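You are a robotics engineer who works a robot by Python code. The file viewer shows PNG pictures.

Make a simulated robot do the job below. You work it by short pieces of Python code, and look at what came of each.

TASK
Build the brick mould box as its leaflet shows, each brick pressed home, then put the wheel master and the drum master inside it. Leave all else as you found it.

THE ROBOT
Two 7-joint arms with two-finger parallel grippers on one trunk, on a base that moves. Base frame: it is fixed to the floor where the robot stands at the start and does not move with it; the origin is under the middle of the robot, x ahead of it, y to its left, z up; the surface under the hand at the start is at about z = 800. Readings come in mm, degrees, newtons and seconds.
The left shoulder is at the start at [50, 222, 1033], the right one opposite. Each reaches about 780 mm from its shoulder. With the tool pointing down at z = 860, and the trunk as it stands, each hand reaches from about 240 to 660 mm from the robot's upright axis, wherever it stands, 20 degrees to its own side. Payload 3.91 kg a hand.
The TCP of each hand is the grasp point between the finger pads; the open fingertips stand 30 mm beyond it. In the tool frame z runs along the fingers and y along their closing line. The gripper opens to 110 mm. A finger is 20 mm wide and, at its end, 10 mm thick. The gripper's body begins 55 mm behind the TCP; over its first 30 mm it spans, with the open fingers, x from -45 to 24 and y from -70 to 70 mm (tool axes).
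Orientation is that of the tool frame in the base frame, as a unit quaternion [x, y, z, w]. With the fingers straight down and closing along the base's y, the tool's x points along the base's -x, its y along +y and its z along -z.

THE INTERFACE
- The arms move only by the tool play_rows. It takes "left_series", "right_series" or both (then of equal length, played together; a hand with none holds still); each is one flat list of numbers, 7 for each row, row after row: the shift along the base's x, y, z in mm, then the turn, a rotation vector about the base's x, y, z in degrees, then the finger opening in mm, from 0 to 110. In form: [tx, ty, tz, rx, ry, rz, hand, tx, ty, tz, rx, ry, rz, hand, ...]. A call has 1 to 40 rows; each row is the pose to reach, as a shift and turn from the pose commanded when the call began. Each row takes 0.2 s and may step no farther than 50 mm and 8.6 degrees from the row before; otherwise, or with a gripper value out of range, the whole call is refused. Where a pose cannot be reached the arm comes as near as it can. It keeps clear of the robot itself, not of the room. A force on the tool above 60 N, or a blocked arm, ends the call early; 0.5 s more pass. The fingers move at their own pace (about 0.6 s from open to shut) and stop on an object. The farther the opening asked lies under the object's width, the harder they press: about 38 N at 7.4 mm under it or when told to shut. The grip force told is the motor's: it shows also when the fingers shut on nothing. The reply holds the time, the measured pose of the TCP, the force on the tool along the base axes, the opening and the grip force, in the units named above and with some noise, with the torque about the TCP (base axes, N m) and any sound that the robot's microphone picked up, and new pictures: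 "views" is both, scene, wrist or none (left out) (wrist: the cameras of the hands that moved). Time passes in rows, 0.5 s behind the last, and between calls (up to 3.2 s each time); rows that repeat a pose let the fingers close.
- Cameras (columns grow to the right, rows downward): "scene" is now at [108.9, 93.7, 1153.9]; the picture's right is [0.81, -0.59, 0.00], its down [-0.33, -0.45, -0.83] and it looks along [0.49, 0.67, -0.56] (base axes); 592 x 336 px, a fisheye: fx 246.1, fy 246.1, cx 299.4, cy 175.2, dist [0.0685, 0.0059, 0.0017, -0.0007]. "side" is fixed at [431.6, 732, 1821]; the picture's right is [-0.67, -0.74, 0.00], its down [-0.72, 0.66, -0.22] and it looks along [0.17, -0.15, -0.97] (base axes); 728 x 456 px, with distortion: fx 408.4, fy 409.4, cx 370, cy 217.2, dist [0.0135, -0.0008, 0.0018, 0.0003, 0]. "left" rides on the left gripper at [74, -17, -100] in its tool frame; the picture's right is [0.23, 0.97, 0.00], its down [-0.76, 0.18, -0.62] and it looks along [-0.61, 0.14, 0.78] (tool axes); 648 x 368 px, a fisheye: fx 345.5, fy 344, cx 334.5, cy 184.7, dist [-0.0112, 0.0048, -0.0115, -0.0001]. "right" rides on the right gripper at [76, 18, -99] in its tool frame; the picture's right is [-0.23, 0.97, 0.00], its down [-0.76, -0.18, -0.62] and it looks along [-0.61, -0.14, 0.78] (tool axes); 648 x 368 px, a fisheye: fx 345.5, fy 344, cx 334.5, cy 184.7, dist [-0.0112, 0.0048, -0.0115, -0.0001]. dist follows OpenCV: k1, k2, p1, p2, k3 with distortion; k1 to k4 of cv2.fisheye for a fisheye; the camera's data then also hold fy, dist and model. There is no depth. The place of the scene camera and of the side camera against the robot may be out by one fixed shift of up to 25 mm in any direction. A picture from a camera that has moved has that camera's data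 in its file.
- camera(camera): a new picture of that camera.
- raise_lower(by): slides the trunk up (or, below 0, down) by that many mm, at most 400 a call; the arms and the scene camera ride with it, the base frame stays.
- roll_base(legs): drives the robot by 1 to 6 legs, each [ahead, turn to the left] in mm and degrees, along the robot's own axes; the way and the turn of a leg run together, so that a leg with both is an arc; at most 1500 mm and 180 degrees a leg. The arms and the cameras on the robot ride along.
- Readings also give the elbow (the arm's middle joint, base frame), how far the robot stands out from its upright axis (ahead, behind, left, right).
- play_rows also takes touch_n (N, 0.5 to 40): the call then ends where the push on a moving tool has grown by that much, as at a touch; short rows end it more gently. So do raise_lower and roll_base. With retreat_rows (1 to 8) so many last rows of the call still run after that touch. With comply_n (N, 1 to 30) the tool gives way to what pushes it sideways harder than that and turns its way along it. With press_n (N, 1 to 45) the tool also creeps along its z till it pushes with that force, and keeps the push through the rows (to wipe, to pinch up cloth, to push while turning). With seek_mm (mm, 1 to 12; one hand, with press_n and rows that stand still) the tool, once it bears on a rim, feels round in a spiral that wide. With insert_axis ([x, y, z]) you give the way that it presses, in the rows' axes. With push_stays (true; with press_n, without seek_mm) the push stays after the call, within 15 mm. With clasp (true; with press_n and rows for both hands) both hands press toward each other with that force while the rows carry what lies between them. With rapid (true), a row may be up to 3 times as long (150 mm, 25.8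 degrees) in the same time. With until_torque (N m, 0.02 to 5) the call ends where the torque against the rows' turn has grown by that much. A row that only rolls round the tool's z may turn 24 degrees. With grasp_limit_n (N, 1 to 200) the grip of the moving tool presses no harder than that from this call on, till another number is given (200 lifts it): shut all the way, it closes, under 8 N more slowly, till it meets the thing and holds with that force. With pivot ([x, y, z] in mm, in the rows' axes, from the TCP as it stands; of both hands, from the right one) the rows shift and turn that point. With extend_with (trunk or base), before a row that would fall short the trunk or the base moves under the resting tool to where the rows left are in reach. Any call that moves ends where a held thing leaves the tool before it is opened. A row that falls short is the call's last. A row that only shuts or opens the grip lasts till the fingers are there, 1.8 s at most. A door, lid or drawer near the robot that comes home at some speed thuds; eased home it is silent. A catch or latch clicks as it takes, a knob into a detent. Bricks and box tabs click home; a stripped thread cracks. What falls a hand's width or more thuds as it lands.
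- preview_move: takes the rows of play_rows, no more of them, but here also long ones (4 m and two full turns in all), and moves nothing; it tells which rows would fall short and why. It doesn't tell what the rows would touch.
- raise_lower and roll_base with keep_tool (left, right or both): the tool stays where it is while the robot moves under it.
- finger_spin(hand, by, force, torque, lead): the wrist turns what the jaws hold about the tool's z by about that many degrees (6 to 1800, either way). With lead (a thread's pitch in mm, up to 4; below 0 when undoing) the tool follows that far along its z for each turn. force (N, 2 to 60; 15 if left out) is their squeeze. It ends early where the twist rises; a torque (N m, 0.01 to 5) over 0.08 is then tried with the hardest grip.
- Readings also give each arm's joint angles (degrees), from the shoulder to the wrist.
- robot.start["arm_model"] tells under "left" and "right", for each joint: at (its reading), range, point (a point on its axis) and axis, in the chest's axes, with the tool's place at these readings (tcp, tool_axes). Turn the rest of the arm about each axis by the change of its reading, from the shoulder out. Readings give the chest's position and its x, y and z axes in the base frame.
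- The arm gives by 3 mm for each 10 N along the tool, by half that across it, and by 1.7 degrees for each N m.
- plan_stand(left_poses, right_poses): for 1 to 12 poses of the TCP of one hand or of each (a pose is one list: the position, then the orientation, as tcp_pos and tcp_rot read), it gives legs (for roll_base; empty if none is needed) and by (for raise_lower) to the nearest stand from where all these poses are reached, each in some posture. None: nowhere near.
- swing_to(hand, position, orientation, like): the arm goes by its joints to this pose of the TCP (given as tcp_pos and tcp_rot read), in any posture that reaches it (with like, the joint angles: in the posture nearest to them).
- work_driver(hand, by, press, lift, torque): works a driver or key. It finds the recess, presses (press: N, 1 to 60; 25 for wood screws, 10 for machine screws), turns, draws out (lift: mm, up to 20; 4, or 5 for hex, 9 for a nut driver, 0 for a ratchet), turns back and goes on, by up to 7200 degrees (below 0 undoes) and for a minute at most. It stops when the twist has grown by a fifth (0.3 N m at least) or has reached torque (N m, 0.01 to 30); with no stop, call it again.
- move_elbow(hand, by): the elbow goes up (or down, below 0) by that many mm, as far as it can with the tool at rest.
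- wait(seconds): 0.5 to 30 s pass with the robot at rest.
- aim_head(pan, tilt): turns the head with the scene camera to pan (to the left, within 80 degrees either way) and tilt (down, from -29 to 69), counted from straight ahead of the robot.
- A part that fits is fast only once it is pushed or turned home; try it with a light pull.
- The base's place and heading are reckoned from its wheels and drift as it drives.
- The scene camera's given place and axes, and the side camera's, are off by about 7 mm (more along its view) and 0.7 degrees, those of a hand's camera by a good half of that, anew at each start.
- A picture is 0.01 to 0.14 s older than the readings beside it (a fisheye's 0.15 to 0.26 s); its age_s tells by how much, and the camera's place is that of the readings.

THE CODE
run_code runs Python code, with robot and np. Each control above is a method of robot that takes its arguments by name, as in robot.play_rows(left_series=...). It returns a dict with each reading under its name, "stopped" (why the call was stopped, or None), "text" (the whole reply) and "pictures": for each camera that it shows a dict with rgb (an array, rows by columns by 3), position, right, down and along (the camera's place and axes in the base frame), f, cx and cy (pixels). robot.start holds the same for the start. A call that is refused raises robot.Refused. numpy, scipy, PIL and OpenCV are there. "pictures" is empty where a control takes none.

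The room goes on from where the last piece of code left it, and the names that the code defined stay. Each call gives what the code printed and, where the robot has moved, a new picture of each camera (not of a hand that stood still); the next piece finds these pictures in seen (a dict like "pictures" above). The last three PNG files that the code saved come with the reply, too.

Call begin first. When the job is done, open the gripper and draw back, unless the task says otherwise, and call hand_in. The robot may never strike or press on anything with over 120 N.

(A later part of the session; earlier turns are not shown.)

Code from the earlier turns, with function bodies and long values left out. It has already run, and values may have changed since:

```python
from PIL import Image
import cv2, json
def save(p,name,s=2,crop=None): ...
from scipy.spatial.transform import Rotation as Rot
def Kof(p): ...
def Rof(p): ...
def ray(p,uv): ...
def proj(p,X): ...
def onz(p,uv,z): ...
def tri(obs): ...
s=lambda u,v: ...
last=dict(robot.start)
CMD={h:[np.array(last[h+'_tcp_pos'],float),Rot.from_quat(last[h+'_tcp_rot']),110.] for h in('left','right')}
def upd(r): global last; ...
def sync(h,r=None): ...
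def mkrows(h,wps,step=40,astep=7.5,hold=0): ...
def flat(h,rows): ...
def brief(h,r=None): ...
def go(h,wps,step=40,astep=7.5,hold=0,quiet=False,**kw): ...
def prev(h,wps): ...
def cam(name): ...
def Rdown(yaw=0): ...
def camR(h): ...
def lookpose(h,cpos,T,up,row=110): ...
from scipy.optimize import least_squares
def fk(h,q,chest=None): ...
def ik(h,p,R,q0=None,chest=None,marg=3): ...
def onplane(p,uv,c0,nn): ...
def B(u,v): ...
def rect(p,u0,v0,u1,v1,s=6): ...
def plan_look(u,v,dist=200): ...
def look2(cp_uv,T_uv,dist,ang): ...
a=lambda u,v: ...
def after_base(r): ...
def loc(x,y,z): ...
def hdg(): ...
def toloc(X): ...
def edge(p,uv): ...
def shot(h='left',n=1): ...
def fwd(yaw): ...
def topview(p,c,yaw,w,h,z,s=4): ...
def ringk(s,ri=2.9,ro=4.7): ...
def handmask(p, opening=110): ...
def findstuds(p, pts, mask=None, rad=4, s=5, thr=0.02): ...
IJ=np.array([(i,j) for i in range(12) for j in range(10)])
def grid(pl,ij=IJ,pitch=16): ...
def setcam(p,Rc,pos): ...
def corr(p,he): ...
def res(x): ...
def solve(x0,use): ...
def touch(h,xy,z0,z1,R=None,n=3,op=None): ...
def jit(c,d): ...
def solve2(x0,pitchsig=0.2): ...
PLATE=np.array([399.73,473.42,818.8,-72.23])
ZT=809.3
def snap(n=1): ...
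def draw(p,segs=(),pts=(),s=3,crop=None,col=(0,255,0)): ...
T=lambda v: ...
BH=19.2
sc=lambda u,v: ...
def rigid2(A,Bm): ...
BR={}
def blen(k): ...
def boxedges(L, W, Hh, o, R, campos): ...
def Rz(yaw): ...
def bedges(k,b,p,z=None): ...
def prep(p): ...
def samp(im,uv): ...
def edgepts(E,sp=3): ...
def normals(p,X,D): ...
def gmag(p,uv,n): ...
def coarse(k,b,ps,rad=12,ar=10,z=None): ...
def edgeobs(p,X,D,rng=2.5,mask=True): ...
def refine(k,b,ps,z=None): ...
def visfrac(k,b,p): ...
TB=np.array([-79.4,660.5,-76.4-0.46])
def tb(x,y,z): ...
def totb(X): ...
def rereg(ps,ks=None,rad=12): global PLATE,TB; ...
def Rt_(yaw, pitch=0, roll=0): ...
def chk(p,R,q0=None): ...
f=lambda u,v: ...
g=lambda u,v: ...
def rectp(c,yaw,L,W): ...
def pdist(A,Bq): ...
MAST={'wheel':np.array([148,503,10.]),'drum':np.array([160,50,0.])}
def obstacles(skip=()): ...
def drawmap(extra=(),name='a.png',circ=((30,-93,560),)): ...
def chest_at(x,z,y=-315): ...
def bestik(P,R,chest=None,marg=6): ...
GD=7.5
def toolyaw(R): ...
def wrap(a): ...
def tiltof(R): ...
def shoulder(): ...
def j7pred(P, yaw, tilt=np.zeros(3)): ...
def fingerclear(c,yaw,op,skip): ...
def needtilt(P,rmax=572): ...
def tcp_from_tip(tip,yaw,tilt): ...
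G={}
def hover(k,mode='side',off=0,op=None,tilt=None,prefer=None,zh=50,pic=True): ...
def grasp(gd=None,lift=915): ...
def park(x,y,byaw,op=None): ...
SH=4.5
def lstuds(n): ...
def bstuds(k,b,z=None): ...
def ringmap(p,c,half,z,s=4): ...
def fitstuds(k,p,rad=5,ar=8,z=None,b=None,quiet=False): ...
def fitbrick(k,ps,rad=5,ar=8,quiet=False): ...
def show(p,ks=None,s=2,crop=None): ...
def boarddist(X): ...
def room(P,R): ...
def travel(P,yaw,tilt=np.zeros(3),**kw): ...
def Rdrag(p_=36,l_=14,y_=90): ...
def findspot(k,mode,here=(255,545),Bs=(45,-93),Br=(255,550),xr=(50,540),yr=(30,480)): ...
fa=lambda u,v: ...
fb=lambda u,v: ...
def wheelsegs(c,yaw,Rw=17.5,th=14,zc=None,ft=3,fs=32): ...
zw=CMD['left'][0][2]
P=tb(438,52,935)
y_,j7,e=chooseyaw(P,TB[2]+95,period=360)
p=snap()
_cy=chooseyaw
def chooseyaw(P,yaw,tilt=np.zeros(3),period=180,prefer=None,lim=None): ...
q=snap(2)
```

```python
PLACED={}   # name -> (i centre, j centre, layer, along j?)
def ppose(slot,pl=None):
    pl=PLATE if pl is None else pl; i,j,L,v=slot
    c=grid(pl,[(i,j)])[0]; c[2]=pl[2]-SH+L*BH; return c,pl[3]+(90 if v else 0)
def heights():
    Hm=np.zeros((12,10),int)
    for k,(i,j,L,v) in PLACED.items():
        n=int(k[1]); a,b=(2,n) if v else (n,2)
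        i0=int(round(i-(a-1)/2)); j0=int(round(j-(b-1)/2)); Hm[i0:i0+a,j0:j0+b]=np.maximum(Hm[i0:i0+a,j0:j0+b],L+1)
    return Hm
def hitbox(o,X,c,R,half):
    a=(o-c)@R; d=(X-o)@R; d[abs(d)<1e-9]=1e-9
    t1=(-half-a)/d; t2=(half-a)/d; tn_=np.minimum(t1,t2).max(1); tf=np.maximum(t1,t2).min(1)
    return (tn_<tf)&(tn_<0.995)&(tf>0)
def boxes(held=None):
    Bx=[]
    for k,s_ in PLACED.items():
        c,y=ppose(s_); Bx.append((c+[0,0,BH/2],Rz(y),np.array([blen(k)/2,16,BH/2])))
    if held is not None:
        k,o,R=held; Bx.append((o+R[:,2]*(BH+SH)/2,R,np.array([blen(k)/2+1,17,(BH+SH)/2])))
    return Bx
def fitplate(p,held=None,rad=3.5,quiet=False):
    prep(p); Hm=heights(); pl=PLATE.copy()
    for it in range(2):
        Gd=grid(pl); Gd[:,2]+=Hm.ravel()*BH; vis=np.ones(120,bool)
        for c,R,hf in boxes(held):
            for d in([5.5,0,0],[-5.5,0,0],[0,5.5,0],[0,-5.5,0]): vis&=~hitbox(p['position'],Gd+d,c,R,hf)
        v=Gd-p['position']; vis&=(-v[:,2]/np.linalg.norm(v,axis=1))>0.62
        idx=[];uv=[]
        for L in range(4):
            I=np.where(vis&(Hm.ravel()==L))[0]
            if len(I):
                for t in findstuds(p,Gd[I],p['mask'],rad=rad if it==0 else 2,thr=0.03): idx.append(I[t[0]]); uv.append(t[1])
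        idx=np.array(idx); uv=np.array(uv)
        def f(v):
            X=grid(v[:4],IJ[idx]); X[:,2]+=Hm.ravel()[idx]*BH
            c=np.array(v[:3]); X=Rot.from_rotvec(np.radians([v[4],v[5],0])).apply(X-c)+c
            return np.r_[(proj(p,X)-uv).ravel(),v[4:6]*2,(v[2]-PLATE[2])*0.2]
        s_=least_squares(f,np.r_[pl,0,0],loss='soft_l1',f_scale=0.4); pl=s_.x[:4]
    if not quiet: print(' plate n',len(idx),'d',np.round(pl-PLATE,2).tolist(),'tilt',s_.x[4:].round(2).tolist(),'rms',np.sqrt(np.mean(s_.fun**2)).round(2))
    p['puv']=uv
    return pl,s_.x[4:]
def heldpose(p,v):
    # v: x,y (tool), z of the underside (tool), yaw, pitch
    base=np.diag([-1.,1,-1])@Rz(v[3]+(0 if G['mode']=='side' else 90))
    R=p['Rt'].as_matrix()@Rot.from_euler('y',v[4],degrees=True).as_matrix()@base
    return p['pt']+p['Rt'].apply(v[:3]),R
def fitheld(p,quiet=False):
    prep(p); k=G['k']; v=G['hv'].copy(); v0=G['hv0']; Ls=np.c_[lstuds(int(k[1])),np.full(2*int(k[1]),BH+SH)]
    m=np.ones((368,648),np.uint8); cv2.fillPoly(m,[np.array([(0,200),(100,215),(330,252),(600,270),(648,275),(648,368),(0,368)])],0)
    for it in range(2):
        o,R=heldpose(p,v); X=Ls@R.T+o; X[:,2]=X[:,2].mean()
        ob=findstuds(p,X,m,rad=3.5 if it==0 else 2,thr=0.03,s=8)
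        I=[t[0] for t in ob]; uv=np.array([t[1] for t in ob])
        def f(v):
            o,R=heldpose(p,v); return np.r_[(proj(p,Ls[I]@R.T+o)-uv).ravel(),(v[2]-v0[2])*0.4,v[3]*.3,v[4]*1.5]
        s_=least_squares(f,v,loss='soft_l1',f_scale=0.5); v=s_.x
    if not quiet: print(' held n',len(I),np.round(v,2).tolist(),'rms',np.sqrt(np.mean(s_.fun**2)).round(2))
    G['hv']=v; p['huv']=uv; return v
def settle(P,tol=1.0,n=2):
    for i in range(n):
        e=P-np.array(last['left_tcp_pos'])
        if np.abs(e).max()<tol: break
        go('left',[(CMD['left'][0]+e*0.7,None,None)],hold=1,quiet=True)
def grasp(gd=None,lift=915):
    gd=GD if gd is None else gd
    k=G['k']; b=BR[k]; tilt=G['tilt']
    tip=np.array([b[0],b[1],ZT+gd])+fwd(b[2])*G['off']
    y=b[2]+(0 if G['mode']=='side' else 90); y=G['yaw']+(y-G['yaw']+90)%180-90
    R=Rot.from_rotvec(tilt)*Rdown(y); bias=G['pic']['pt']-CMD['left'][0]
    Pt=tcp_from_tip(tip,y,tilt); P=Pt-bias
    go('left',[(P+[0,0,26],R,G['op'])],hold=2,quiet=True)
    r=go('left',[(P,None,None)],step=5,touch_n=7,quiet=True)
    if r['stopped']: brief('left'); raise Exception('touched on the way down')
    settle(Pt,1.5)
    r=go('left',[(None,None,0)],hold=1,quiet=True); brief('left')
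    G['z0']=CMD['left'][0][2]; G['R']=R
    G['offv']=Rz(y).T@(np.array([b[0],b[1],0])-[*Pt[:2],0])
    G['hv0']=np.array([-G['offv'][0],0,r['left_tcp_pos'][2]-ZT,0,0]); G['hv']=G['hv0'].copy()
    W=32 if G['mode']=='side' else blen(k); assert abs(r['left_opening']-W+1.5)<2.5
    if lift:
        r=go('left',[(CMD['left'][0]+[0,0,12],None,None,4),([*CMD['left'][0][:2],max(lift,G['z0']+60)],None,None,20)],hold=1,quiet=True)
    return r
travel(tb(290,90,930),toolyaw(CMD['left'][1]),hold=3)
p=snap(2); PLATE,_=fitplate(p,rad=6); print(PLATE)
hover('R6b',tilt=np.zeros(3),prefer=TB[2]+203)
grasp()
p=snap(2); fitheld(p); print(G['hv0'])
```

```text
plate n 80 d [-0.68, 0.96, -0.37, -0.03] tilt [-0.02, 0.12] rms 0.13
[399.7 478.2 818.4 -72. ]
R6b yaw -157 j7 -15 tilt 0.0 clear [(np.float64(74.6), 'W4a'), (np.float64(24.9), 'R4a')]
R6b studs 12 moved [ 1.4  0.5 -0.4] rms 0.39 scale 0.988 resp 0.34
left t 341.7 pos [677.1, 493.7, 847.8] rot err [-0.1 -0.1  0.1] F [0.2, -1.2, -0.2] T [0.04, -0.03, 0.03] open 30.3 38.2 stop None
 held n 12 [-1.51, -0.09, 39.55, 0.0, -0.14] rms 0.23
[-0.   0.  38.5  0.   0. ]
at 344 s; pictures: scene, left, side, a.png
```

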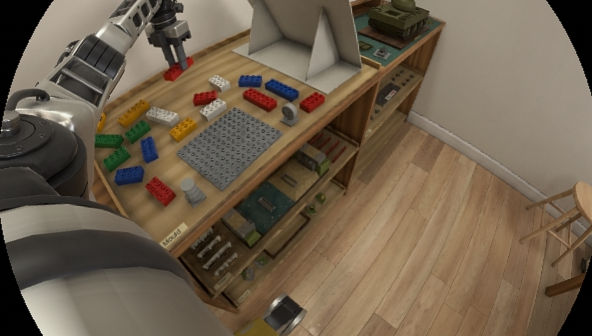

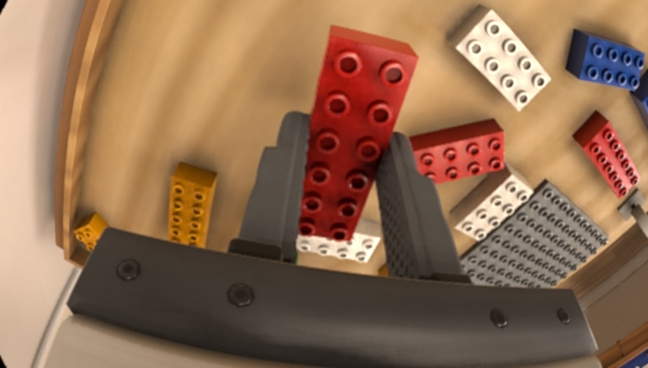

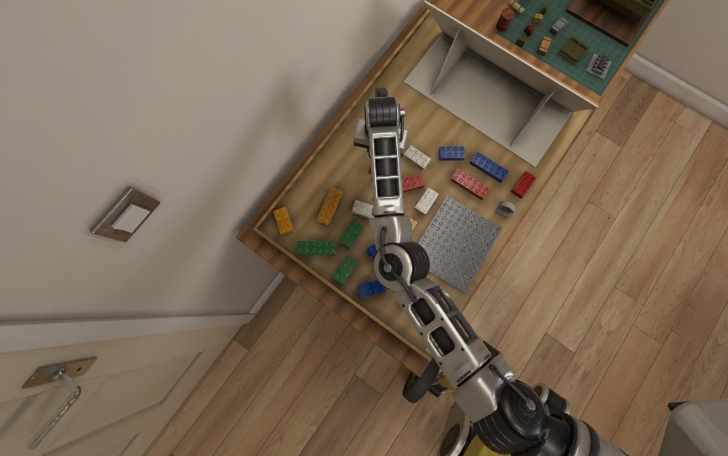

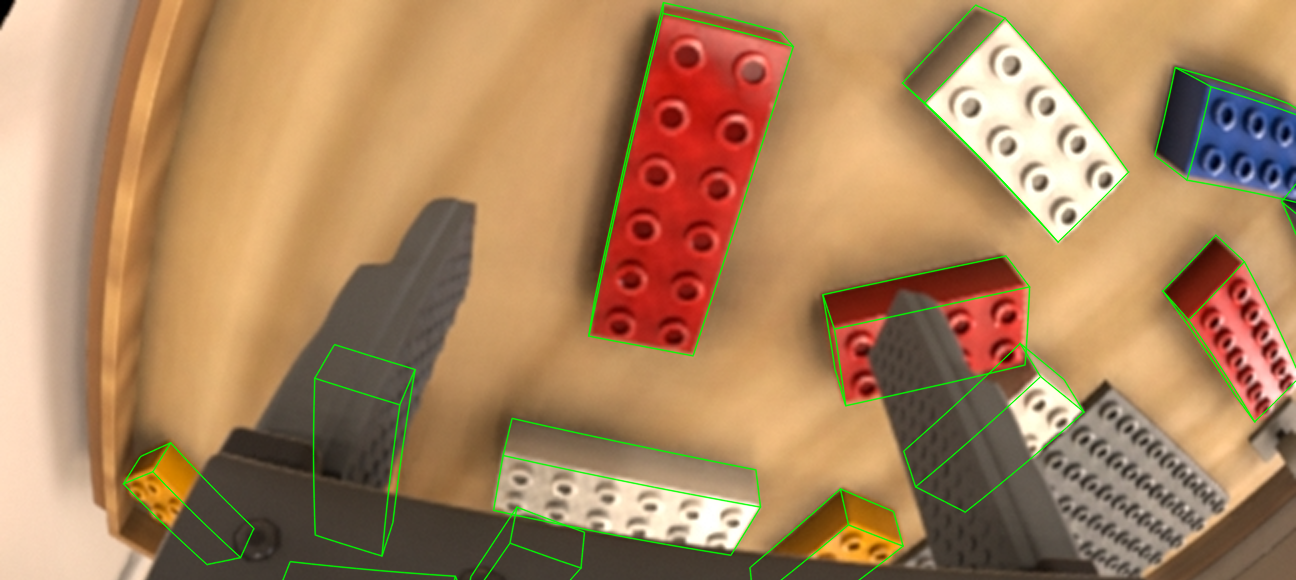

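```python
def measure(n=2,quiet=False):
    p=snap(n); v=fitheld(p,quiet); o,R=heldpose(p,v)
    pl,tl2=fitplate(p,(G['k'],o,R),quiet=quiet)
    c,y=ppose(G['slot'],pl); c=Rot.from_rotvec(np.radians([tl2[0],tl2[1],0])).apply(c-pl[:3])+pl[:3]
    by=np.degrees(np.arctan2(R[1,0],R[0,0])); dy=(y-by+90)%180-90
    n_=Rot.from_rotvec(np.radians([tl2[0],tl2[1],0])).apply([0,0,1.]); tl3=np.degrees(np.cross(R[:,2],n_))
    d=c-o; G.update(p=p,pl=pl,o=o,Rb=R,d=d)
    if not quiet: print(' to go (plate axes)',np.round(d@Rz(pl[3]),2).tolist(),'yaw',round(dy,2),'tilt',tl3[:2].round(2).tolist())
    return d,dy,tl3
def overlay(name='a.png',s=3):
    p=G['p']; k=G['k']; c,y=ppose(G['slot'],G['pl'])
    segs=[e[:2] for e in boxedges(blen(k),32,BH,G['o'],G['Rb'],p['position'])]
    im=draw(p,segs,(),s)
    for u in np.vstack([p['puv'],p['huv']]): cv2.circle(im,(int((u[0]+.5)*s),int((u[1]+.5)*s)),2,(0,255,255),-1)
    Image.fromarray(im[:280*s,140*s:560*s]).save(name)
def align(slot,prefer=None,gap=7,iters=3,carry=None):
    G['slot']=slot; c,y=ppose(slot); v=G['hv']
    ty=y-(0 if G['mode']=='side' else 90)
    zc=carry or max(915,PLATE[2]+heights().max()*BH+v[2]+22)
    if CMD['left'][0][2]<zc-1: go('left',[([*CMD['left'][0][:2],zc],None,None)],quiet=True)
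    yaw,j7,e=chooseyaw(np.array([c[0],c[1],zc]),ty,prefer=None if prefer is None else PLATE[3]+prefer)
    P=c-Rdown(yaw).apply(v[:3])
    print(G['k'],'slot',slot,'yaw',round(wrap(yaw-PLATE[3])),'j7',round(j7))
    travel(np.array([P[0],P[1],zc]),yaw)
    # neighbours of the same layer: stay above their studs while lining up
    foot=rectp(c,y,blen(G['k'])+6,38)
    nb=[k for k,s_ in PLACED.items() if s_[2]>=slot[2] and pdist(foot,rectp(*ppose(s_),blen(k),32))<0]
    G['nb']=nb; G['h']=(BH if nb else 0)+SH+gap
    go('left',[(P+[0,0,G['h']],None,None,15)],hold=3,quiet=True)
    return servo(G['h'],iters)
def servo(h,iters=3,tol=0.3):
    for it in range(iters+1):
        d,dy,t3=measure(quiet=True)
        print('  err',np.round(d@Rz(PLATE[3]),2).tolist(),'yaw',round(dy,2),'tilt',t3[:2].round(2).tolist(),'n',len(G['p']['puv']),len(G['p']['huv']))
        if (np.hypot(*d[:2])<tol and abs(dy)<0.25 and abs(t3[:2]).max()<0.5) or it==iters: break
        dR=Rot.from_rotvec(np.radians([t3[0]*.7,t3[1]*.7,dy])); arm=G['p']['pt']-G['o']
        sh=np.array([d[0],d[1],(d[2]+h) if abs(d[2]+h)>1.5 else 0])+dR.apply(arm)-arm
        go('left',[(CMD['left'][0]+sh,dR*CMD['left'][1],None)],hold=2,quiet=True)
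    return d
align((3.5,7.5,0,0),prefer=180); measure(); overlay()
```

```text
R6b slot (3.5, 7.5, 0, 0) yaw -180 j7 17
  err [-0.36, -1.48, -11.41] yaw -0.02 tilt [-0.01, 0.15] n 43 12
  err [-0.95, 1.01, -11.65] yaw 0.03 tilt [0.05, 0.09] n 42 12
  err [0.23, -0.43, -12.1] yaw -0.02 tilt [0.02, 0.1] n 42 12
  err [0.27, 1.01, -12.32] yaw -0.01 tilt [-0.24, -0.29] n 40 12
 held n 12 [-1.24, -0.09, 39.45, -0.05, -0.11] rms 0.17
 plate n 40 d [0.43, -0.12, 0.05, 0.05] tilt [0.14, -0.03] rms 0.19
 to go (plate axes) [0.27, 1.01, -12.32] yaw -0.01 tilt [-0.24, -0.29]
at 350 s; pictures: scene, left, side, a.png
```

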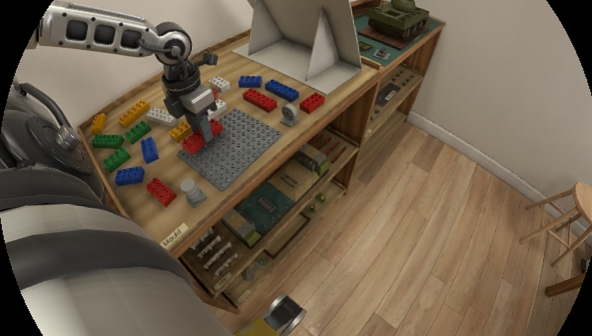

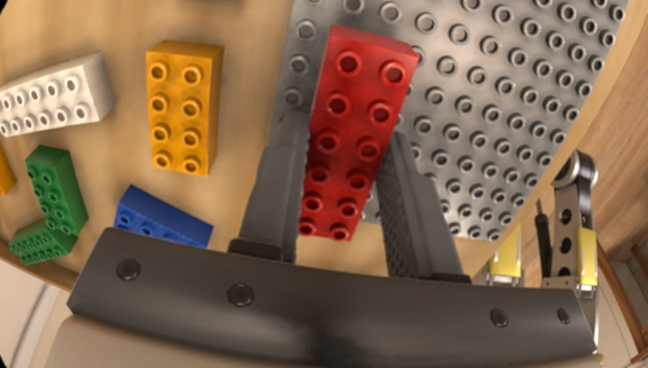

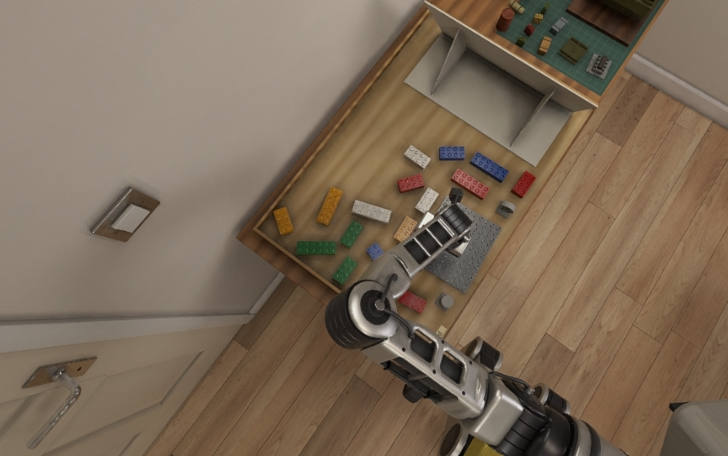

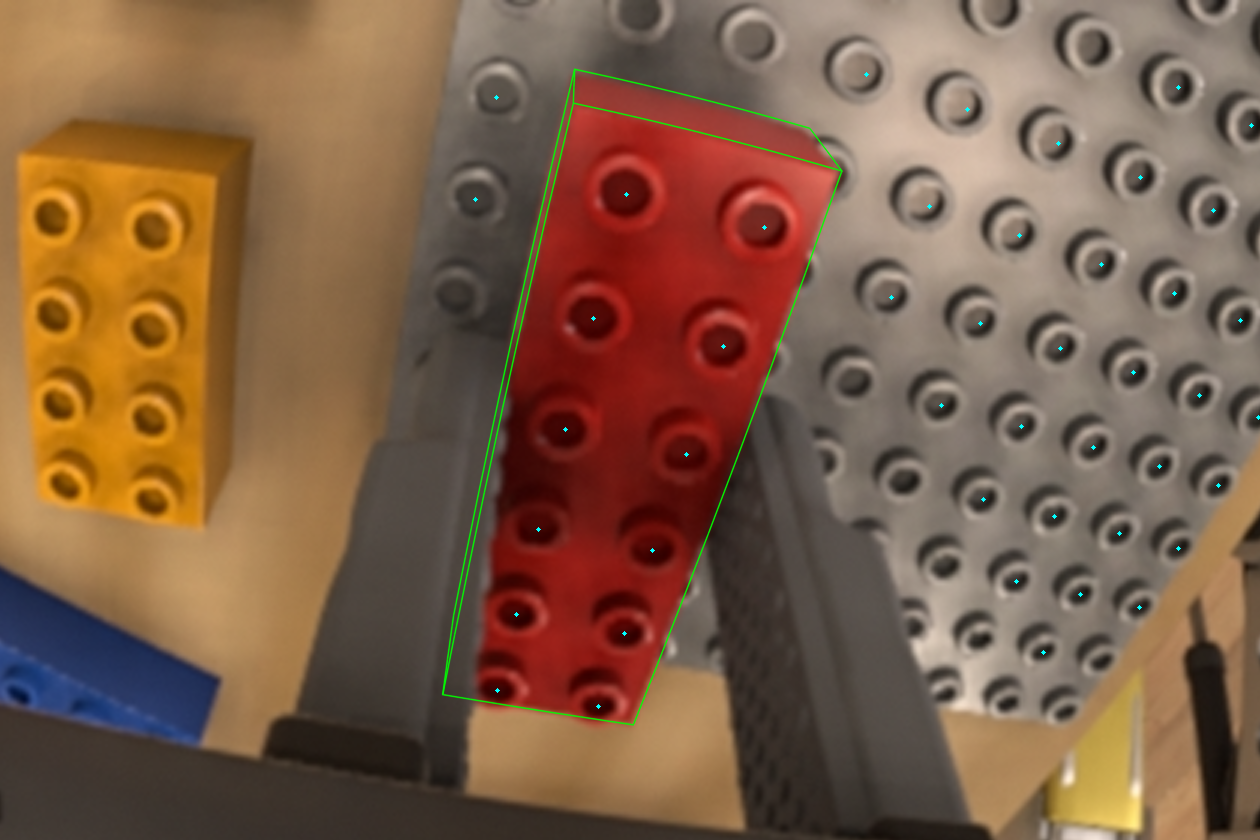

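```python
def servo(h,iters=2,tol=0.3):
    est=[]
    for it in range(iters+1):
        d,dy,t3=measure(quiet=True)
        print('  err',np.round(d@Rz(PLATE[3]),2).tolist(),'yaw',round(dy,2),'tilt',t3[:2].round(2).tolist(),'n',len(G['p']['puv']),len(G['p']['huv']))
        dR=Rot.from_rotvec(np.radians([t3[0]*.6,t3[1]*.6,dy*.8])); arm=G['p']['pt']-G['o']
        est.append(CMD['left'][0]+d+dR.apply(arm)-arm)
        G['home']=np.mean(est,0); G['Rh']=dR*CMD['left'][1]
        if it==iters: break
        go('left',[(G['home']+[0,0,h],G['Rh'],None)],hold=2,quiet=True)
    return d
servo(7,2)
r=go('left',[(G['home']+[0,0,6.5],G['Rh'],None),(G['home']+[0,0,-2],None,None,0.7)],touch_n=6)
print(r['text'][:300]); measure(); overlay()
```

```text
err [0.27, 1.01, -12.32] yaw -0.01 tilt [-0.24, -0.29] n 40 12
  err [0.19, 0.72, -6.04] yaw 0.01 tilt [0.01, 0.01] n 43 12
  err [0.05, -0.87, -6.28] yaw -0.01 tilt [0.03, 0.15] n 43 12
left t 354.1 pos [435.1, 521.3, 857.5] rot err [0. 0. 0.] F [-0.1, 0.8, 0.2] T [0.0, -0.01, 0.03] open 30.3 38.3 stop stopped in row 13 (left hand): the force on the tool changed by as much as was asked; the commanded pose now lies on the row's line, as far along as the tool got
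time: 354.1
left_tcp_pos: [435.1, 521.3, 857.5]
left_tcp_rot: [0.81, -0.587, 0.003, -0.001]
left_contact_force: [-0.1, 0.8, 0.2]
left_torque: [0.0, -0.01, 0.03]
left_opening: 30.3
left_finger_force: 38.3
left_joint angles: [13.2, 110.7, -44.4, 117.6, -84.4, 54.5, 19.5]
left_elbow: [417.5, 758.8, 121
 held n 12 [-1.26, -0.09, 39.48, -0.04, -0.12] rms 0.16
 plate n 42 d [-0.02, -0.36, 0.23, 0.17] tilt [0.11, -0.11] rms 0.21
 to go (plate axes) [-0.15, -0.02, -3.17] yaw 0.15 tilt [0.04, 0.17]
at 354 s; pictures: scene, left, side, a.png
```

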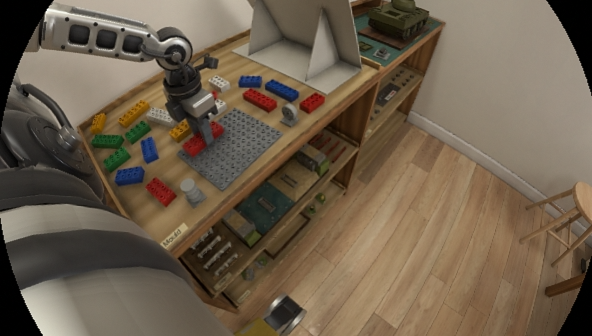

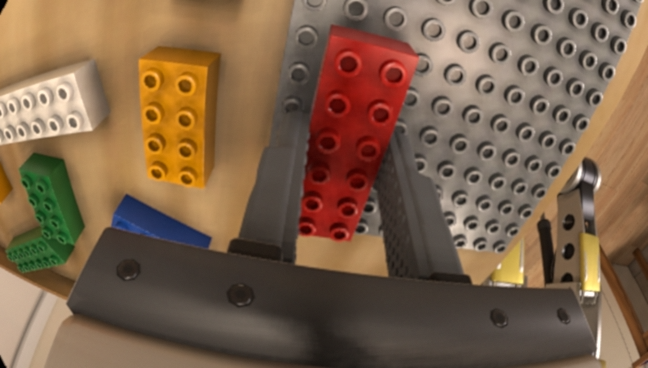

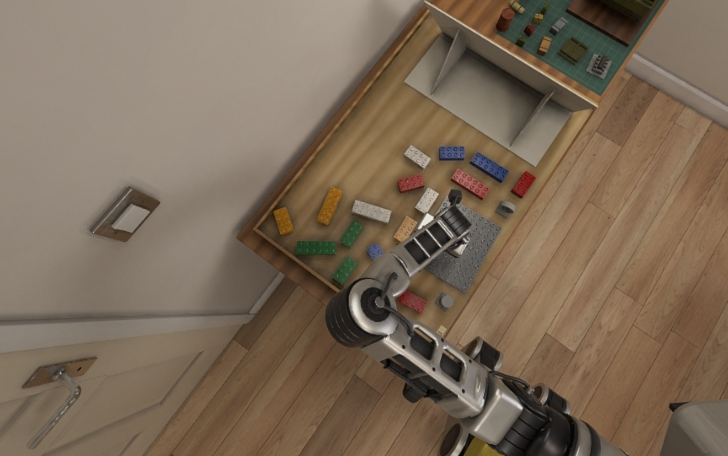

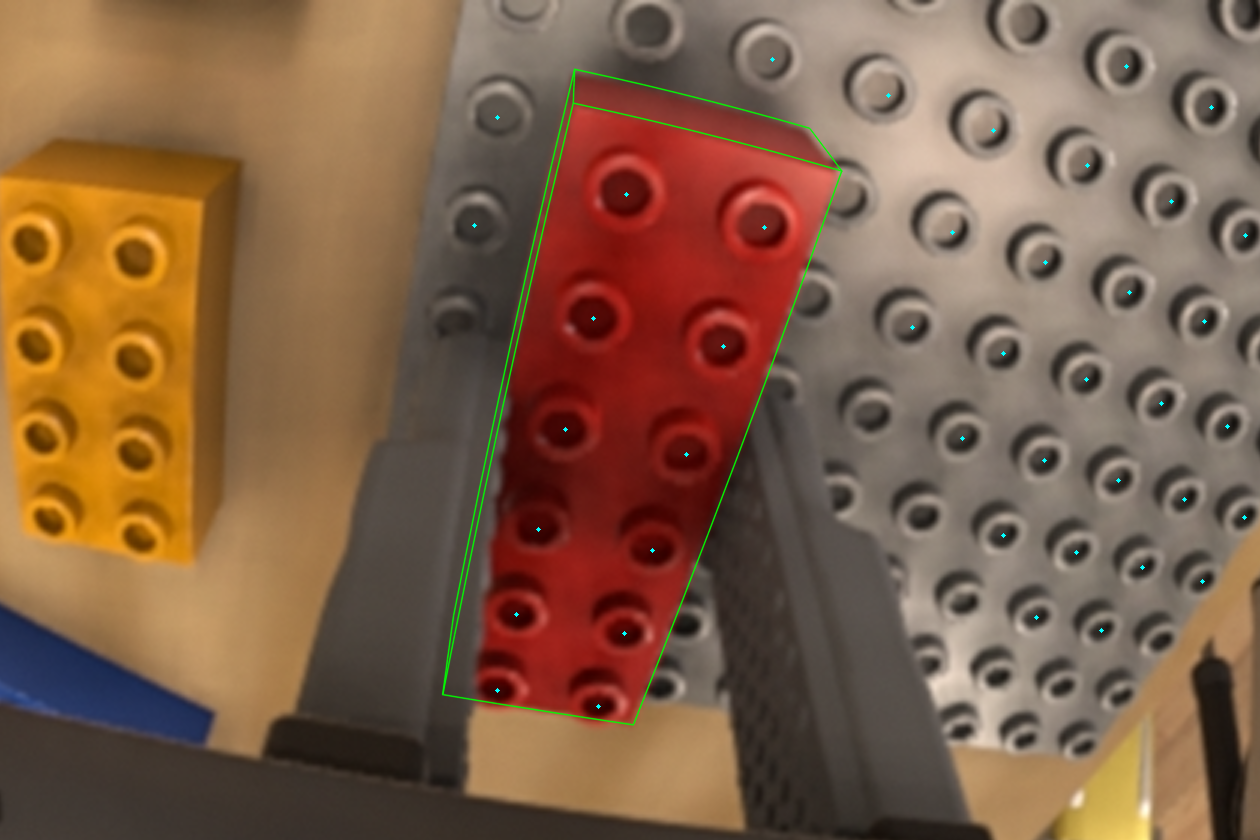

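```python
def extra(r):
    std=('time','left_','right_','trunk travel','robot x','stands out','chest ','head pan','left joints','right joints')
    return ' | '.join(l for l in r['text'].split('\n') if not l.startswith(std))
def press(n=35,rows=10,**kw):
    R=CMD['left'][1]
    r=go('left',[(None,None,None)],hold=rows-1,press_n=n,quiet=True,**kw)
    print(' press',r['left_tcp_pos'],r['left_contact_force'],r['left_torque'],extra(r)); sync('left'); return r
r=press(35,12); measure(); overlay()
```

```text
press [435.8, 520.9, 854.3] [-3.2, 6.6, 35.0] [0.22, -0.05, 0.01] heard: click
 held n 12 [-1.27, -0.11, 39.38, -0.06, -0.12] rms 0.15
 plate n 41 d [0.36, -1.07, 1.12, 0.12] tilt [0.1, -0.09] rms 0.2
 to go (plate axes) [-0.14, -0.04, 0.27] yaw 0.15 tilt [0.05, -0.1]
at 357 s; pictures: scene, left, side, a.png
```

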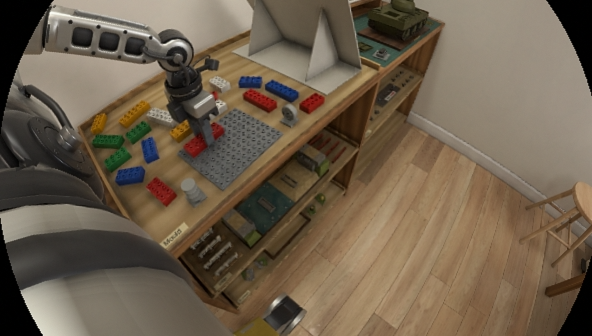

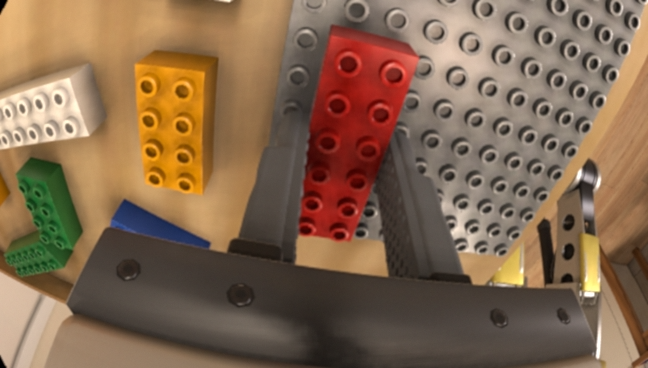

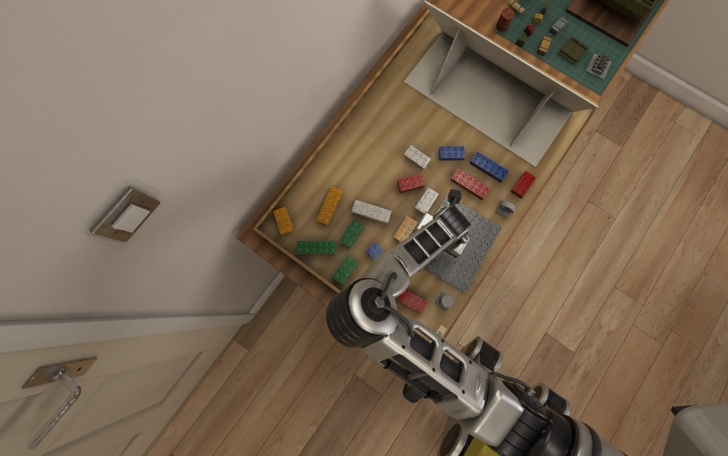

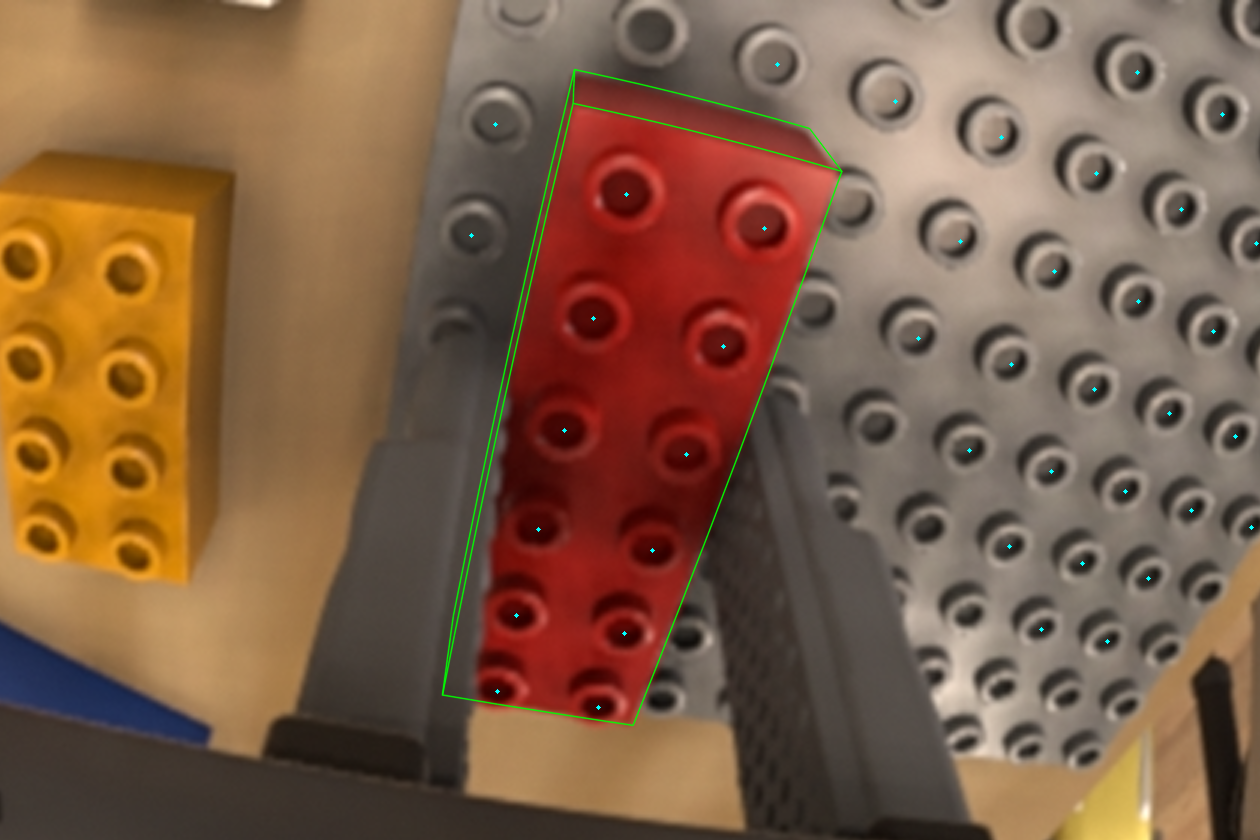

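```python
def release():
    k=G['k']; W=32 if G['mode']=='side' else blen(k)
    go('left',[(None,None,W+9)],hold=1,quiet=True)
    z=CMD['left'][0][2]
    r=go('left',[(CMD['left'][0]+[0,0,24],None,None,6),(CMD['left'][0]+[0,0,55],None,90,16)],hold=3,quiet=True)
    PLACED[k]=G['slot']; BR.pop(k,None)
    global PLATE
    p=snap(2); PLATE,_=fitplate(p); G['after']=p
    if extra(r): print(extra(r))
def showbuild(p,name='b.png',s=2):
    segs=[]
    for k,s_ in PLACED.items():
        c,y=ppose(s_); segs+=[e[:2] for e in boxedges(blen(k),32,BH,c,Rz(y),p['position']) if e[2] in('near','far')]
    Image.fromarray(draw(p,segs,(),s,(60,0,600,270))).save(name)
def put(slot,away=(0,0),prefer=None):
    G['slot']=slot; c,y=ppose(slot); v=G['hv']; k=G['k']
    ty=y-(0 if G['mode']=='side' else 90)
    zc=max(915,PLATE[2]+heights().max()*BH+v[2]+22)
    if CMD['left'][0][2]<zc-1: go('left',[([*CMD['left'][0][:2],zc],None,None)],quiet=True)
    yaw,j7,e=chooseyaw(np.array([c[0],c[1],zc]),ty,prefer=None if prefer is None else PLATE[3]+prefer)
    P=c-Rdown(yaw).apply(v[:3]); aw=Rz(PLATE[3])@np.array([away[0],away[1],0.])
    W=32 if G['mode']=='side' else blen(k); fc=99
    for sg in(-1,1):
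        Fp=rectp(P[:2]+fwd(yaw+90)[:2]*sg*(W/2+7.5),yaw,20,15)
        fc=min([fc]+[pdist(Fp,rectp(*ppose(s_),blen(n),32)) for n,s_ in PLACED.items() if s_[2]>=slot[2]])
    print(k,'slot',slot,'yaw',round(wrap(yaw-PLATE[3])),'j7',round(j7),'finger room',round(fc,1)); assert fc>2.5
    travel(np.array([P[0],P[1],zc]),yaw)
    h=(BH if any(away) else 0)+SH+6
    go('left',[(P+aw*2+[0,0,h],None,None,15)],hold=3,quiet=True)
    est=[]
    for it in range(3):
        d,dy,t3=measure(quiet=True)
        print('  err',np.round(d@Rz(PLATE[3]),2).tolist(),'yaw',round(dy,2),'tilt',t3[:2].round(2).tolist(),'n',len(G['p']['puv']),len(G['p']['huv']))
        assert np.hypot(*d[:2])<7 and abs(dy)<2.5
        dR=Rot.from_rotvec(np.radians([t3[0]*.6,t3[1]*.6,dy*.8])); arm=G['p']['pt']-G['o']
        est.append(CMD['left'][0]+d+dR.apply(arm)-arm); G['home']=np.mean(est,0); G['Rh']=dR*CMD['left'][1]
        if it==2: break
        if it==0 and any(away):
            r=go('left',[(G['home']+aw*2.2+[0,0,h],G['Rh'],None),(G['home']+aw*2.2+[0,0,8],None,None,4)],touch_n=6,hold=1,quiet=True)
        else: r=go('left',[(G['home']+aw*1.0+[0,0,7.5],G['Rh'],None)],hold=2,quiet=True)
        if r['stopped']: brief('left'); raise Exception('touched early')
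    r=go('left',[(G['home']+aw*.15+[0,0,7],G['Rh'],None),(G['home']+aw*.15+[0,0,-2],None,None,0.7)],touch_n=6,quiet=True)
    d,dy,t3=measure(quiet=True)
    print('  touch',np.round(d@Rz(PLATE[3]),2).tolist(),'yaw',round(dy,2),'tilt',t3[:2].round(2).tolist(),r['left_contact_force'],bool(r['stopped']))
    return d
def finish(d,n=35):
    if np.hypot(*d[:2])<0.6 and d[2]>-4.1: r=press(n,12)
    else: r=press(n,10,seek_mm=3)
    d,dy,t3=measure(quiet=True); overlay()
    print('  home?',np.round(d@Rz(PLATE[3]),2).tolist(),'yaw',round(dy,2),'tilt',t3[:2].round(2).tolist(),'held',G['hv'].round(1).tolist())
    ok='click' in r['text'] and abs(d[2])<0.9 and np.hypot(*d[:2])<0.8
    if ok: release(); showbuild(G['after'])
    else: print('NOT CONFIRMED')
    return ok
release()
hover('B4a',tilt=np.zeros(3),pic=False); grasp()
p=snap(2); fitheld(p)
d=put((8.5,7.5,0,0),(1,0),prefer=180); overlay()
```

```text
plate n 62 d [0.02, -2.31, 0.36, 0.13] tilt [-0.1, -0.08] rms 0.25
B4a yaw 127 j7 -73 tilt 0.0 clear [(np.float64(56.1), 'B6'), (np.float64(8.5), 'R6a')]
B4a studs 8 moved [-0.2 -0.6 -0.1] rms 0.12 scale 0.995 resp 0.33
left t 368.0 pos [579.3, 326.6, 845.3] rot err [-0.1  0.3  0.2] F [-0.1, -0.3, -0.6] T [0.01, 0.02, -0.04] open 30.5 38.4 stop None
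 held n 8 [0.17, -0.3, 36.94, -0.02, -0.17] rms 0.25
B4a slot (8.5, 7.5, 0, 0) yaw -180 j7 18 finger room 21.8
  err [-0.62, 1.62, -13.2] yaw 0.26 tilt [0.21, -0.08] n 31 8
  err [-3.46, -0.23, -7.69] yaw -0.22 tilt [0.26, -0.1] n 26 8
  err [-1.88, -0.3, -6.07] yaw -0.23 tilt [-0.2, 0.23] n 28 8
  touch [-0.26, -0.03, -3.25] yaw 0.14 tilt [-0.11, 0.18] [0.1, 0.1, 0.3] True
at 379 s; pictures: scene, left, side, a.png
```

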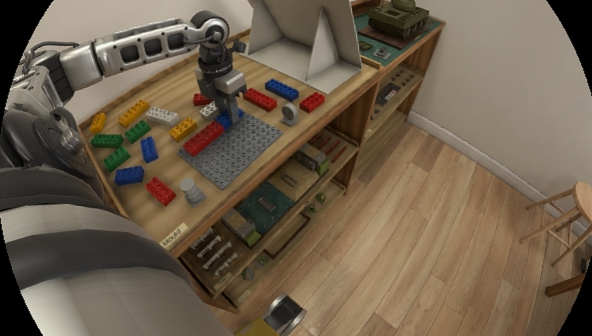

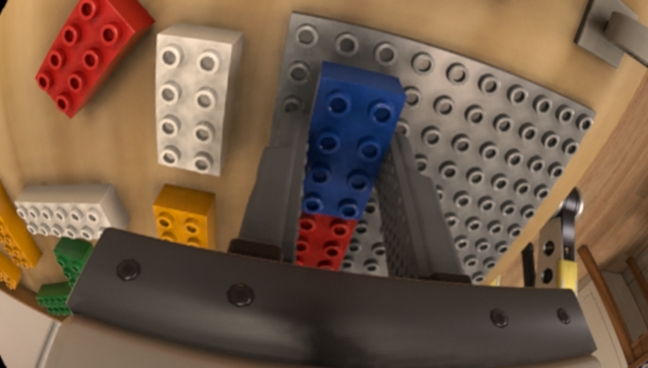

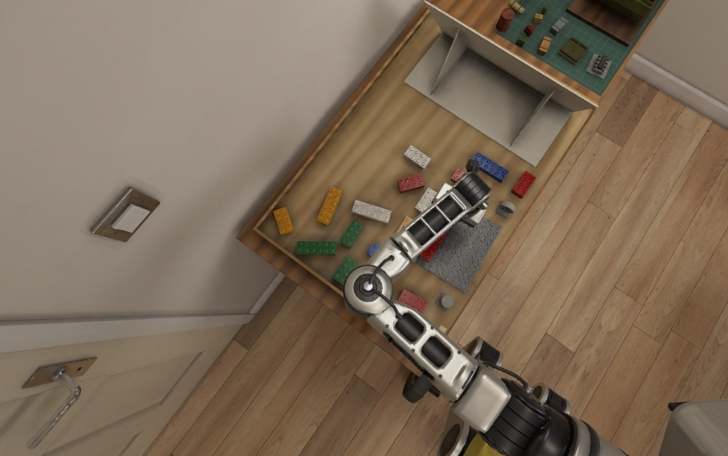

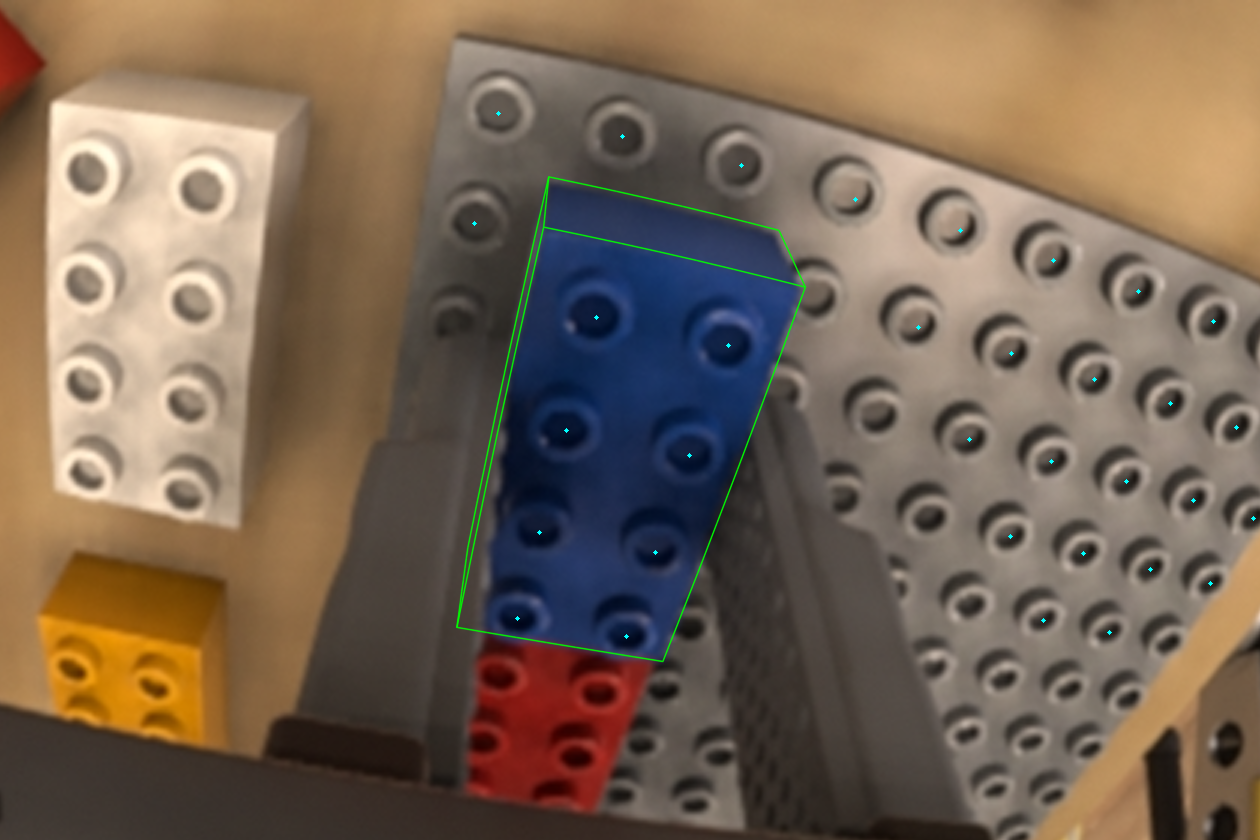

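```python
print(G['pl']-PLATE,np.array(last['left_tcp_pos'])-CMD['left'][0])
z0=last['left_tcp_pos'][2]
r=press(35,12)
for i in range(2):
    r=upd(robot.wait(seconds=.6)); print(r['left_tcp_pos'],r['left_contact_force'],r['chest position'])
d,dy,t3=measure()
```

```text
[ 0.8 -0.1  0.5 -0. ] [0. 0. 0.]
 press [461.2, 444.1, 851.7] [-2.2, 7.4, 35.6] [0.25, 0.24, 0.03] heard: click
[461.2, 444.0, 851.7] [-2.3, 7.2, 34.9] [-84.7, 678.4, 1118.2]
[461.2, 444.0, 851.7] [-2.1, 6.5, 35.8] [-84.7, 678.4, 1118.2]
 held n 8 [0.12, -0.17, 37.27, 0.01, -0.02] rms 0.18
 plate n 28 d [1.18, 0.23, -0.7, 0.02] tilt [-0.05, -0.05] rms 0.21
 to go (plate axes) [-0.42, -0.1, -0.16] yaw 0.14 tilt [0.17, 0.02]
at 383 s; pictures: scene, left, side
```

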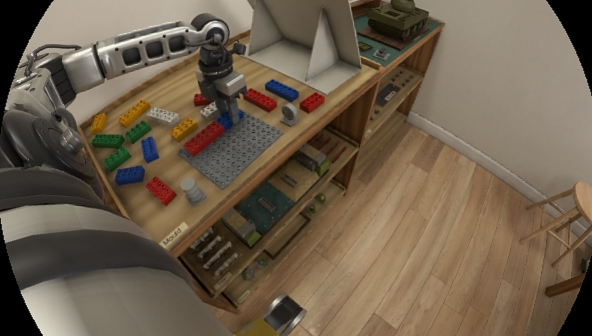

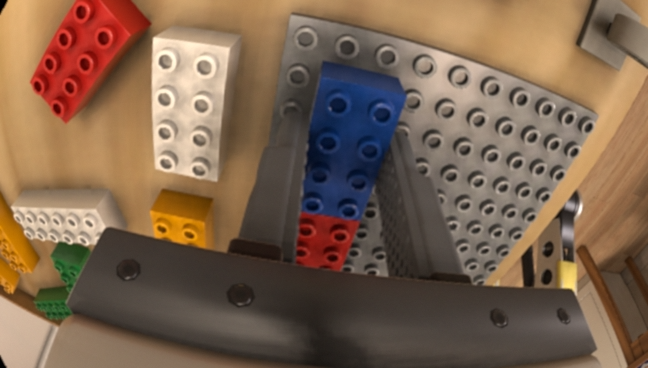

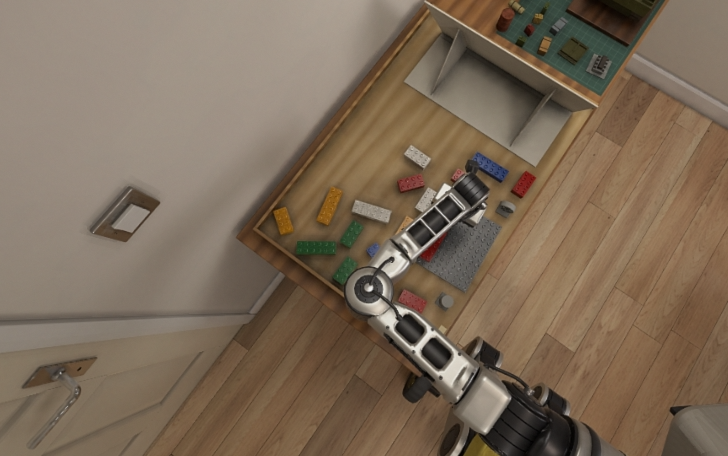

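```python
def relax():
    tot=0
    for i in range(5):
        fz=last['left_contact_force'][2]
        if fz<3: break
        up=max(1,(fz-1.5)*0.33); tot+=up
        go('left',[(CMD['left'][0]+[0,0,up],None,None,3)],hold=2,quiet=True)
    print('  relaxed by',round(tot,1),last['left_contact_force']); R=CMD['left'][1]; sync('left')
def release():
    global PLATE
    relax()
    k=G['k']; W=32 if G['mode']=='side' else blen(k)
    r0=go('left',[(None,None,W+9)],hold=1,quiet=True)
    r=go('left',[(CMD['left'][0]+[0,0,24],None,None,6),(CMD['left'][0]+[0,0,55],None,90,16)],hold=3,quiet=True)
    PLACED[k]=G['slot']; BR.pop(k,None)
    p=snap(2); print('  cmd offset',p['pt']-CMD['left'][0],extra(r0),extra(r)); CMD['left'][0]=(p['pt']+CMD['left'][0])/2 if np.abs(p['pt']-CMD['left'][0]).max()<2 else p['pt'].copy()
    CMD['left'][1]=p['Rt']
    pl,_=fitplate(p); PLATE=(PLATE+pl)/2 if np.abs(pl-PLATE).max()<1.5 else pl; G['after']=p
release(); showbuild(G['after'])
hover('R4a',tilt=np.zeros(3),pic=False); grasp()
p=snap(2); fitheld(p)
d=put((1.5,4.5,0,1),(0,-1),prefer=90)
finish(d)
```

```text
relaxed by 17.0 [-0.6, 1.2, 1.9]
  cmd offset [ 1.4  0.  -1.3]  
 plate n 73 d [2.41, 1.19, -0.0, -0.01] tilt [0.03, -0.01] rms 0.2
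R4a yaw 141 j7 -53 tilt 0.0 clear [(np.float64(22.2), 'W4a'), (np.float64(10.7), 'W4b')]
R4a studs 8 moved [0.  0.3 0.3] rms 0.16 scale 0.993 resp 0.28
left t 396.0 pos [586.5, 462.6, 847.6] rot err [-0.1 -0.1 -0.2] F [-0.2, -0.8, 0.1] T [-0.01, -0.01, 0.01] open 30.3 38.1 stop None
 held n 8 [0.28, -0.24, 38.77, -0.09, -0.11] rms 0.2
R4a slot (1.5, 4.5, 0, 1) yaw 90 j7 -64 finger room 21.7
  err [0.18, 1.17, -29.48] yaw 0.19 tilt [0.17, 0.05] n 49 8
  err [-0.34, 2.07, -8.57] yaw 0.19 tilt [0.22, 0.01] n 51 8
  err [-0.63, 0.51, -6.56] yaw -0.34 tilt [0.23, 0.06] n 46 8
  touch [-0.05, 0.37, -3.61] yaw 0.1 tilt [-0.04, 0.26] [0.0, 0.4, -0.3] True
 press [380.3, 537.9, 853.5] [-0.9, 4.8, 34.9] [-0.08, 0.29, -0.03] heard: click
  home? [0.02, -0.06, 0.18] yaw 0.16 tilt [0.09, 0.43] held [-0.0, -0.2, 39.3, -0.0, 0.1]
  relaxed by 13.3 [1.0, 0.7, -0.7]
  cmd offset [ 2.  -1.  -0.2]  
 plate n 54 d [0.29, -0.98, -0.32, 0.07] tilt [0.14, 0.01] rms 0.17
at 414 s; pictures: scene, left, side, a.png, b.png
```

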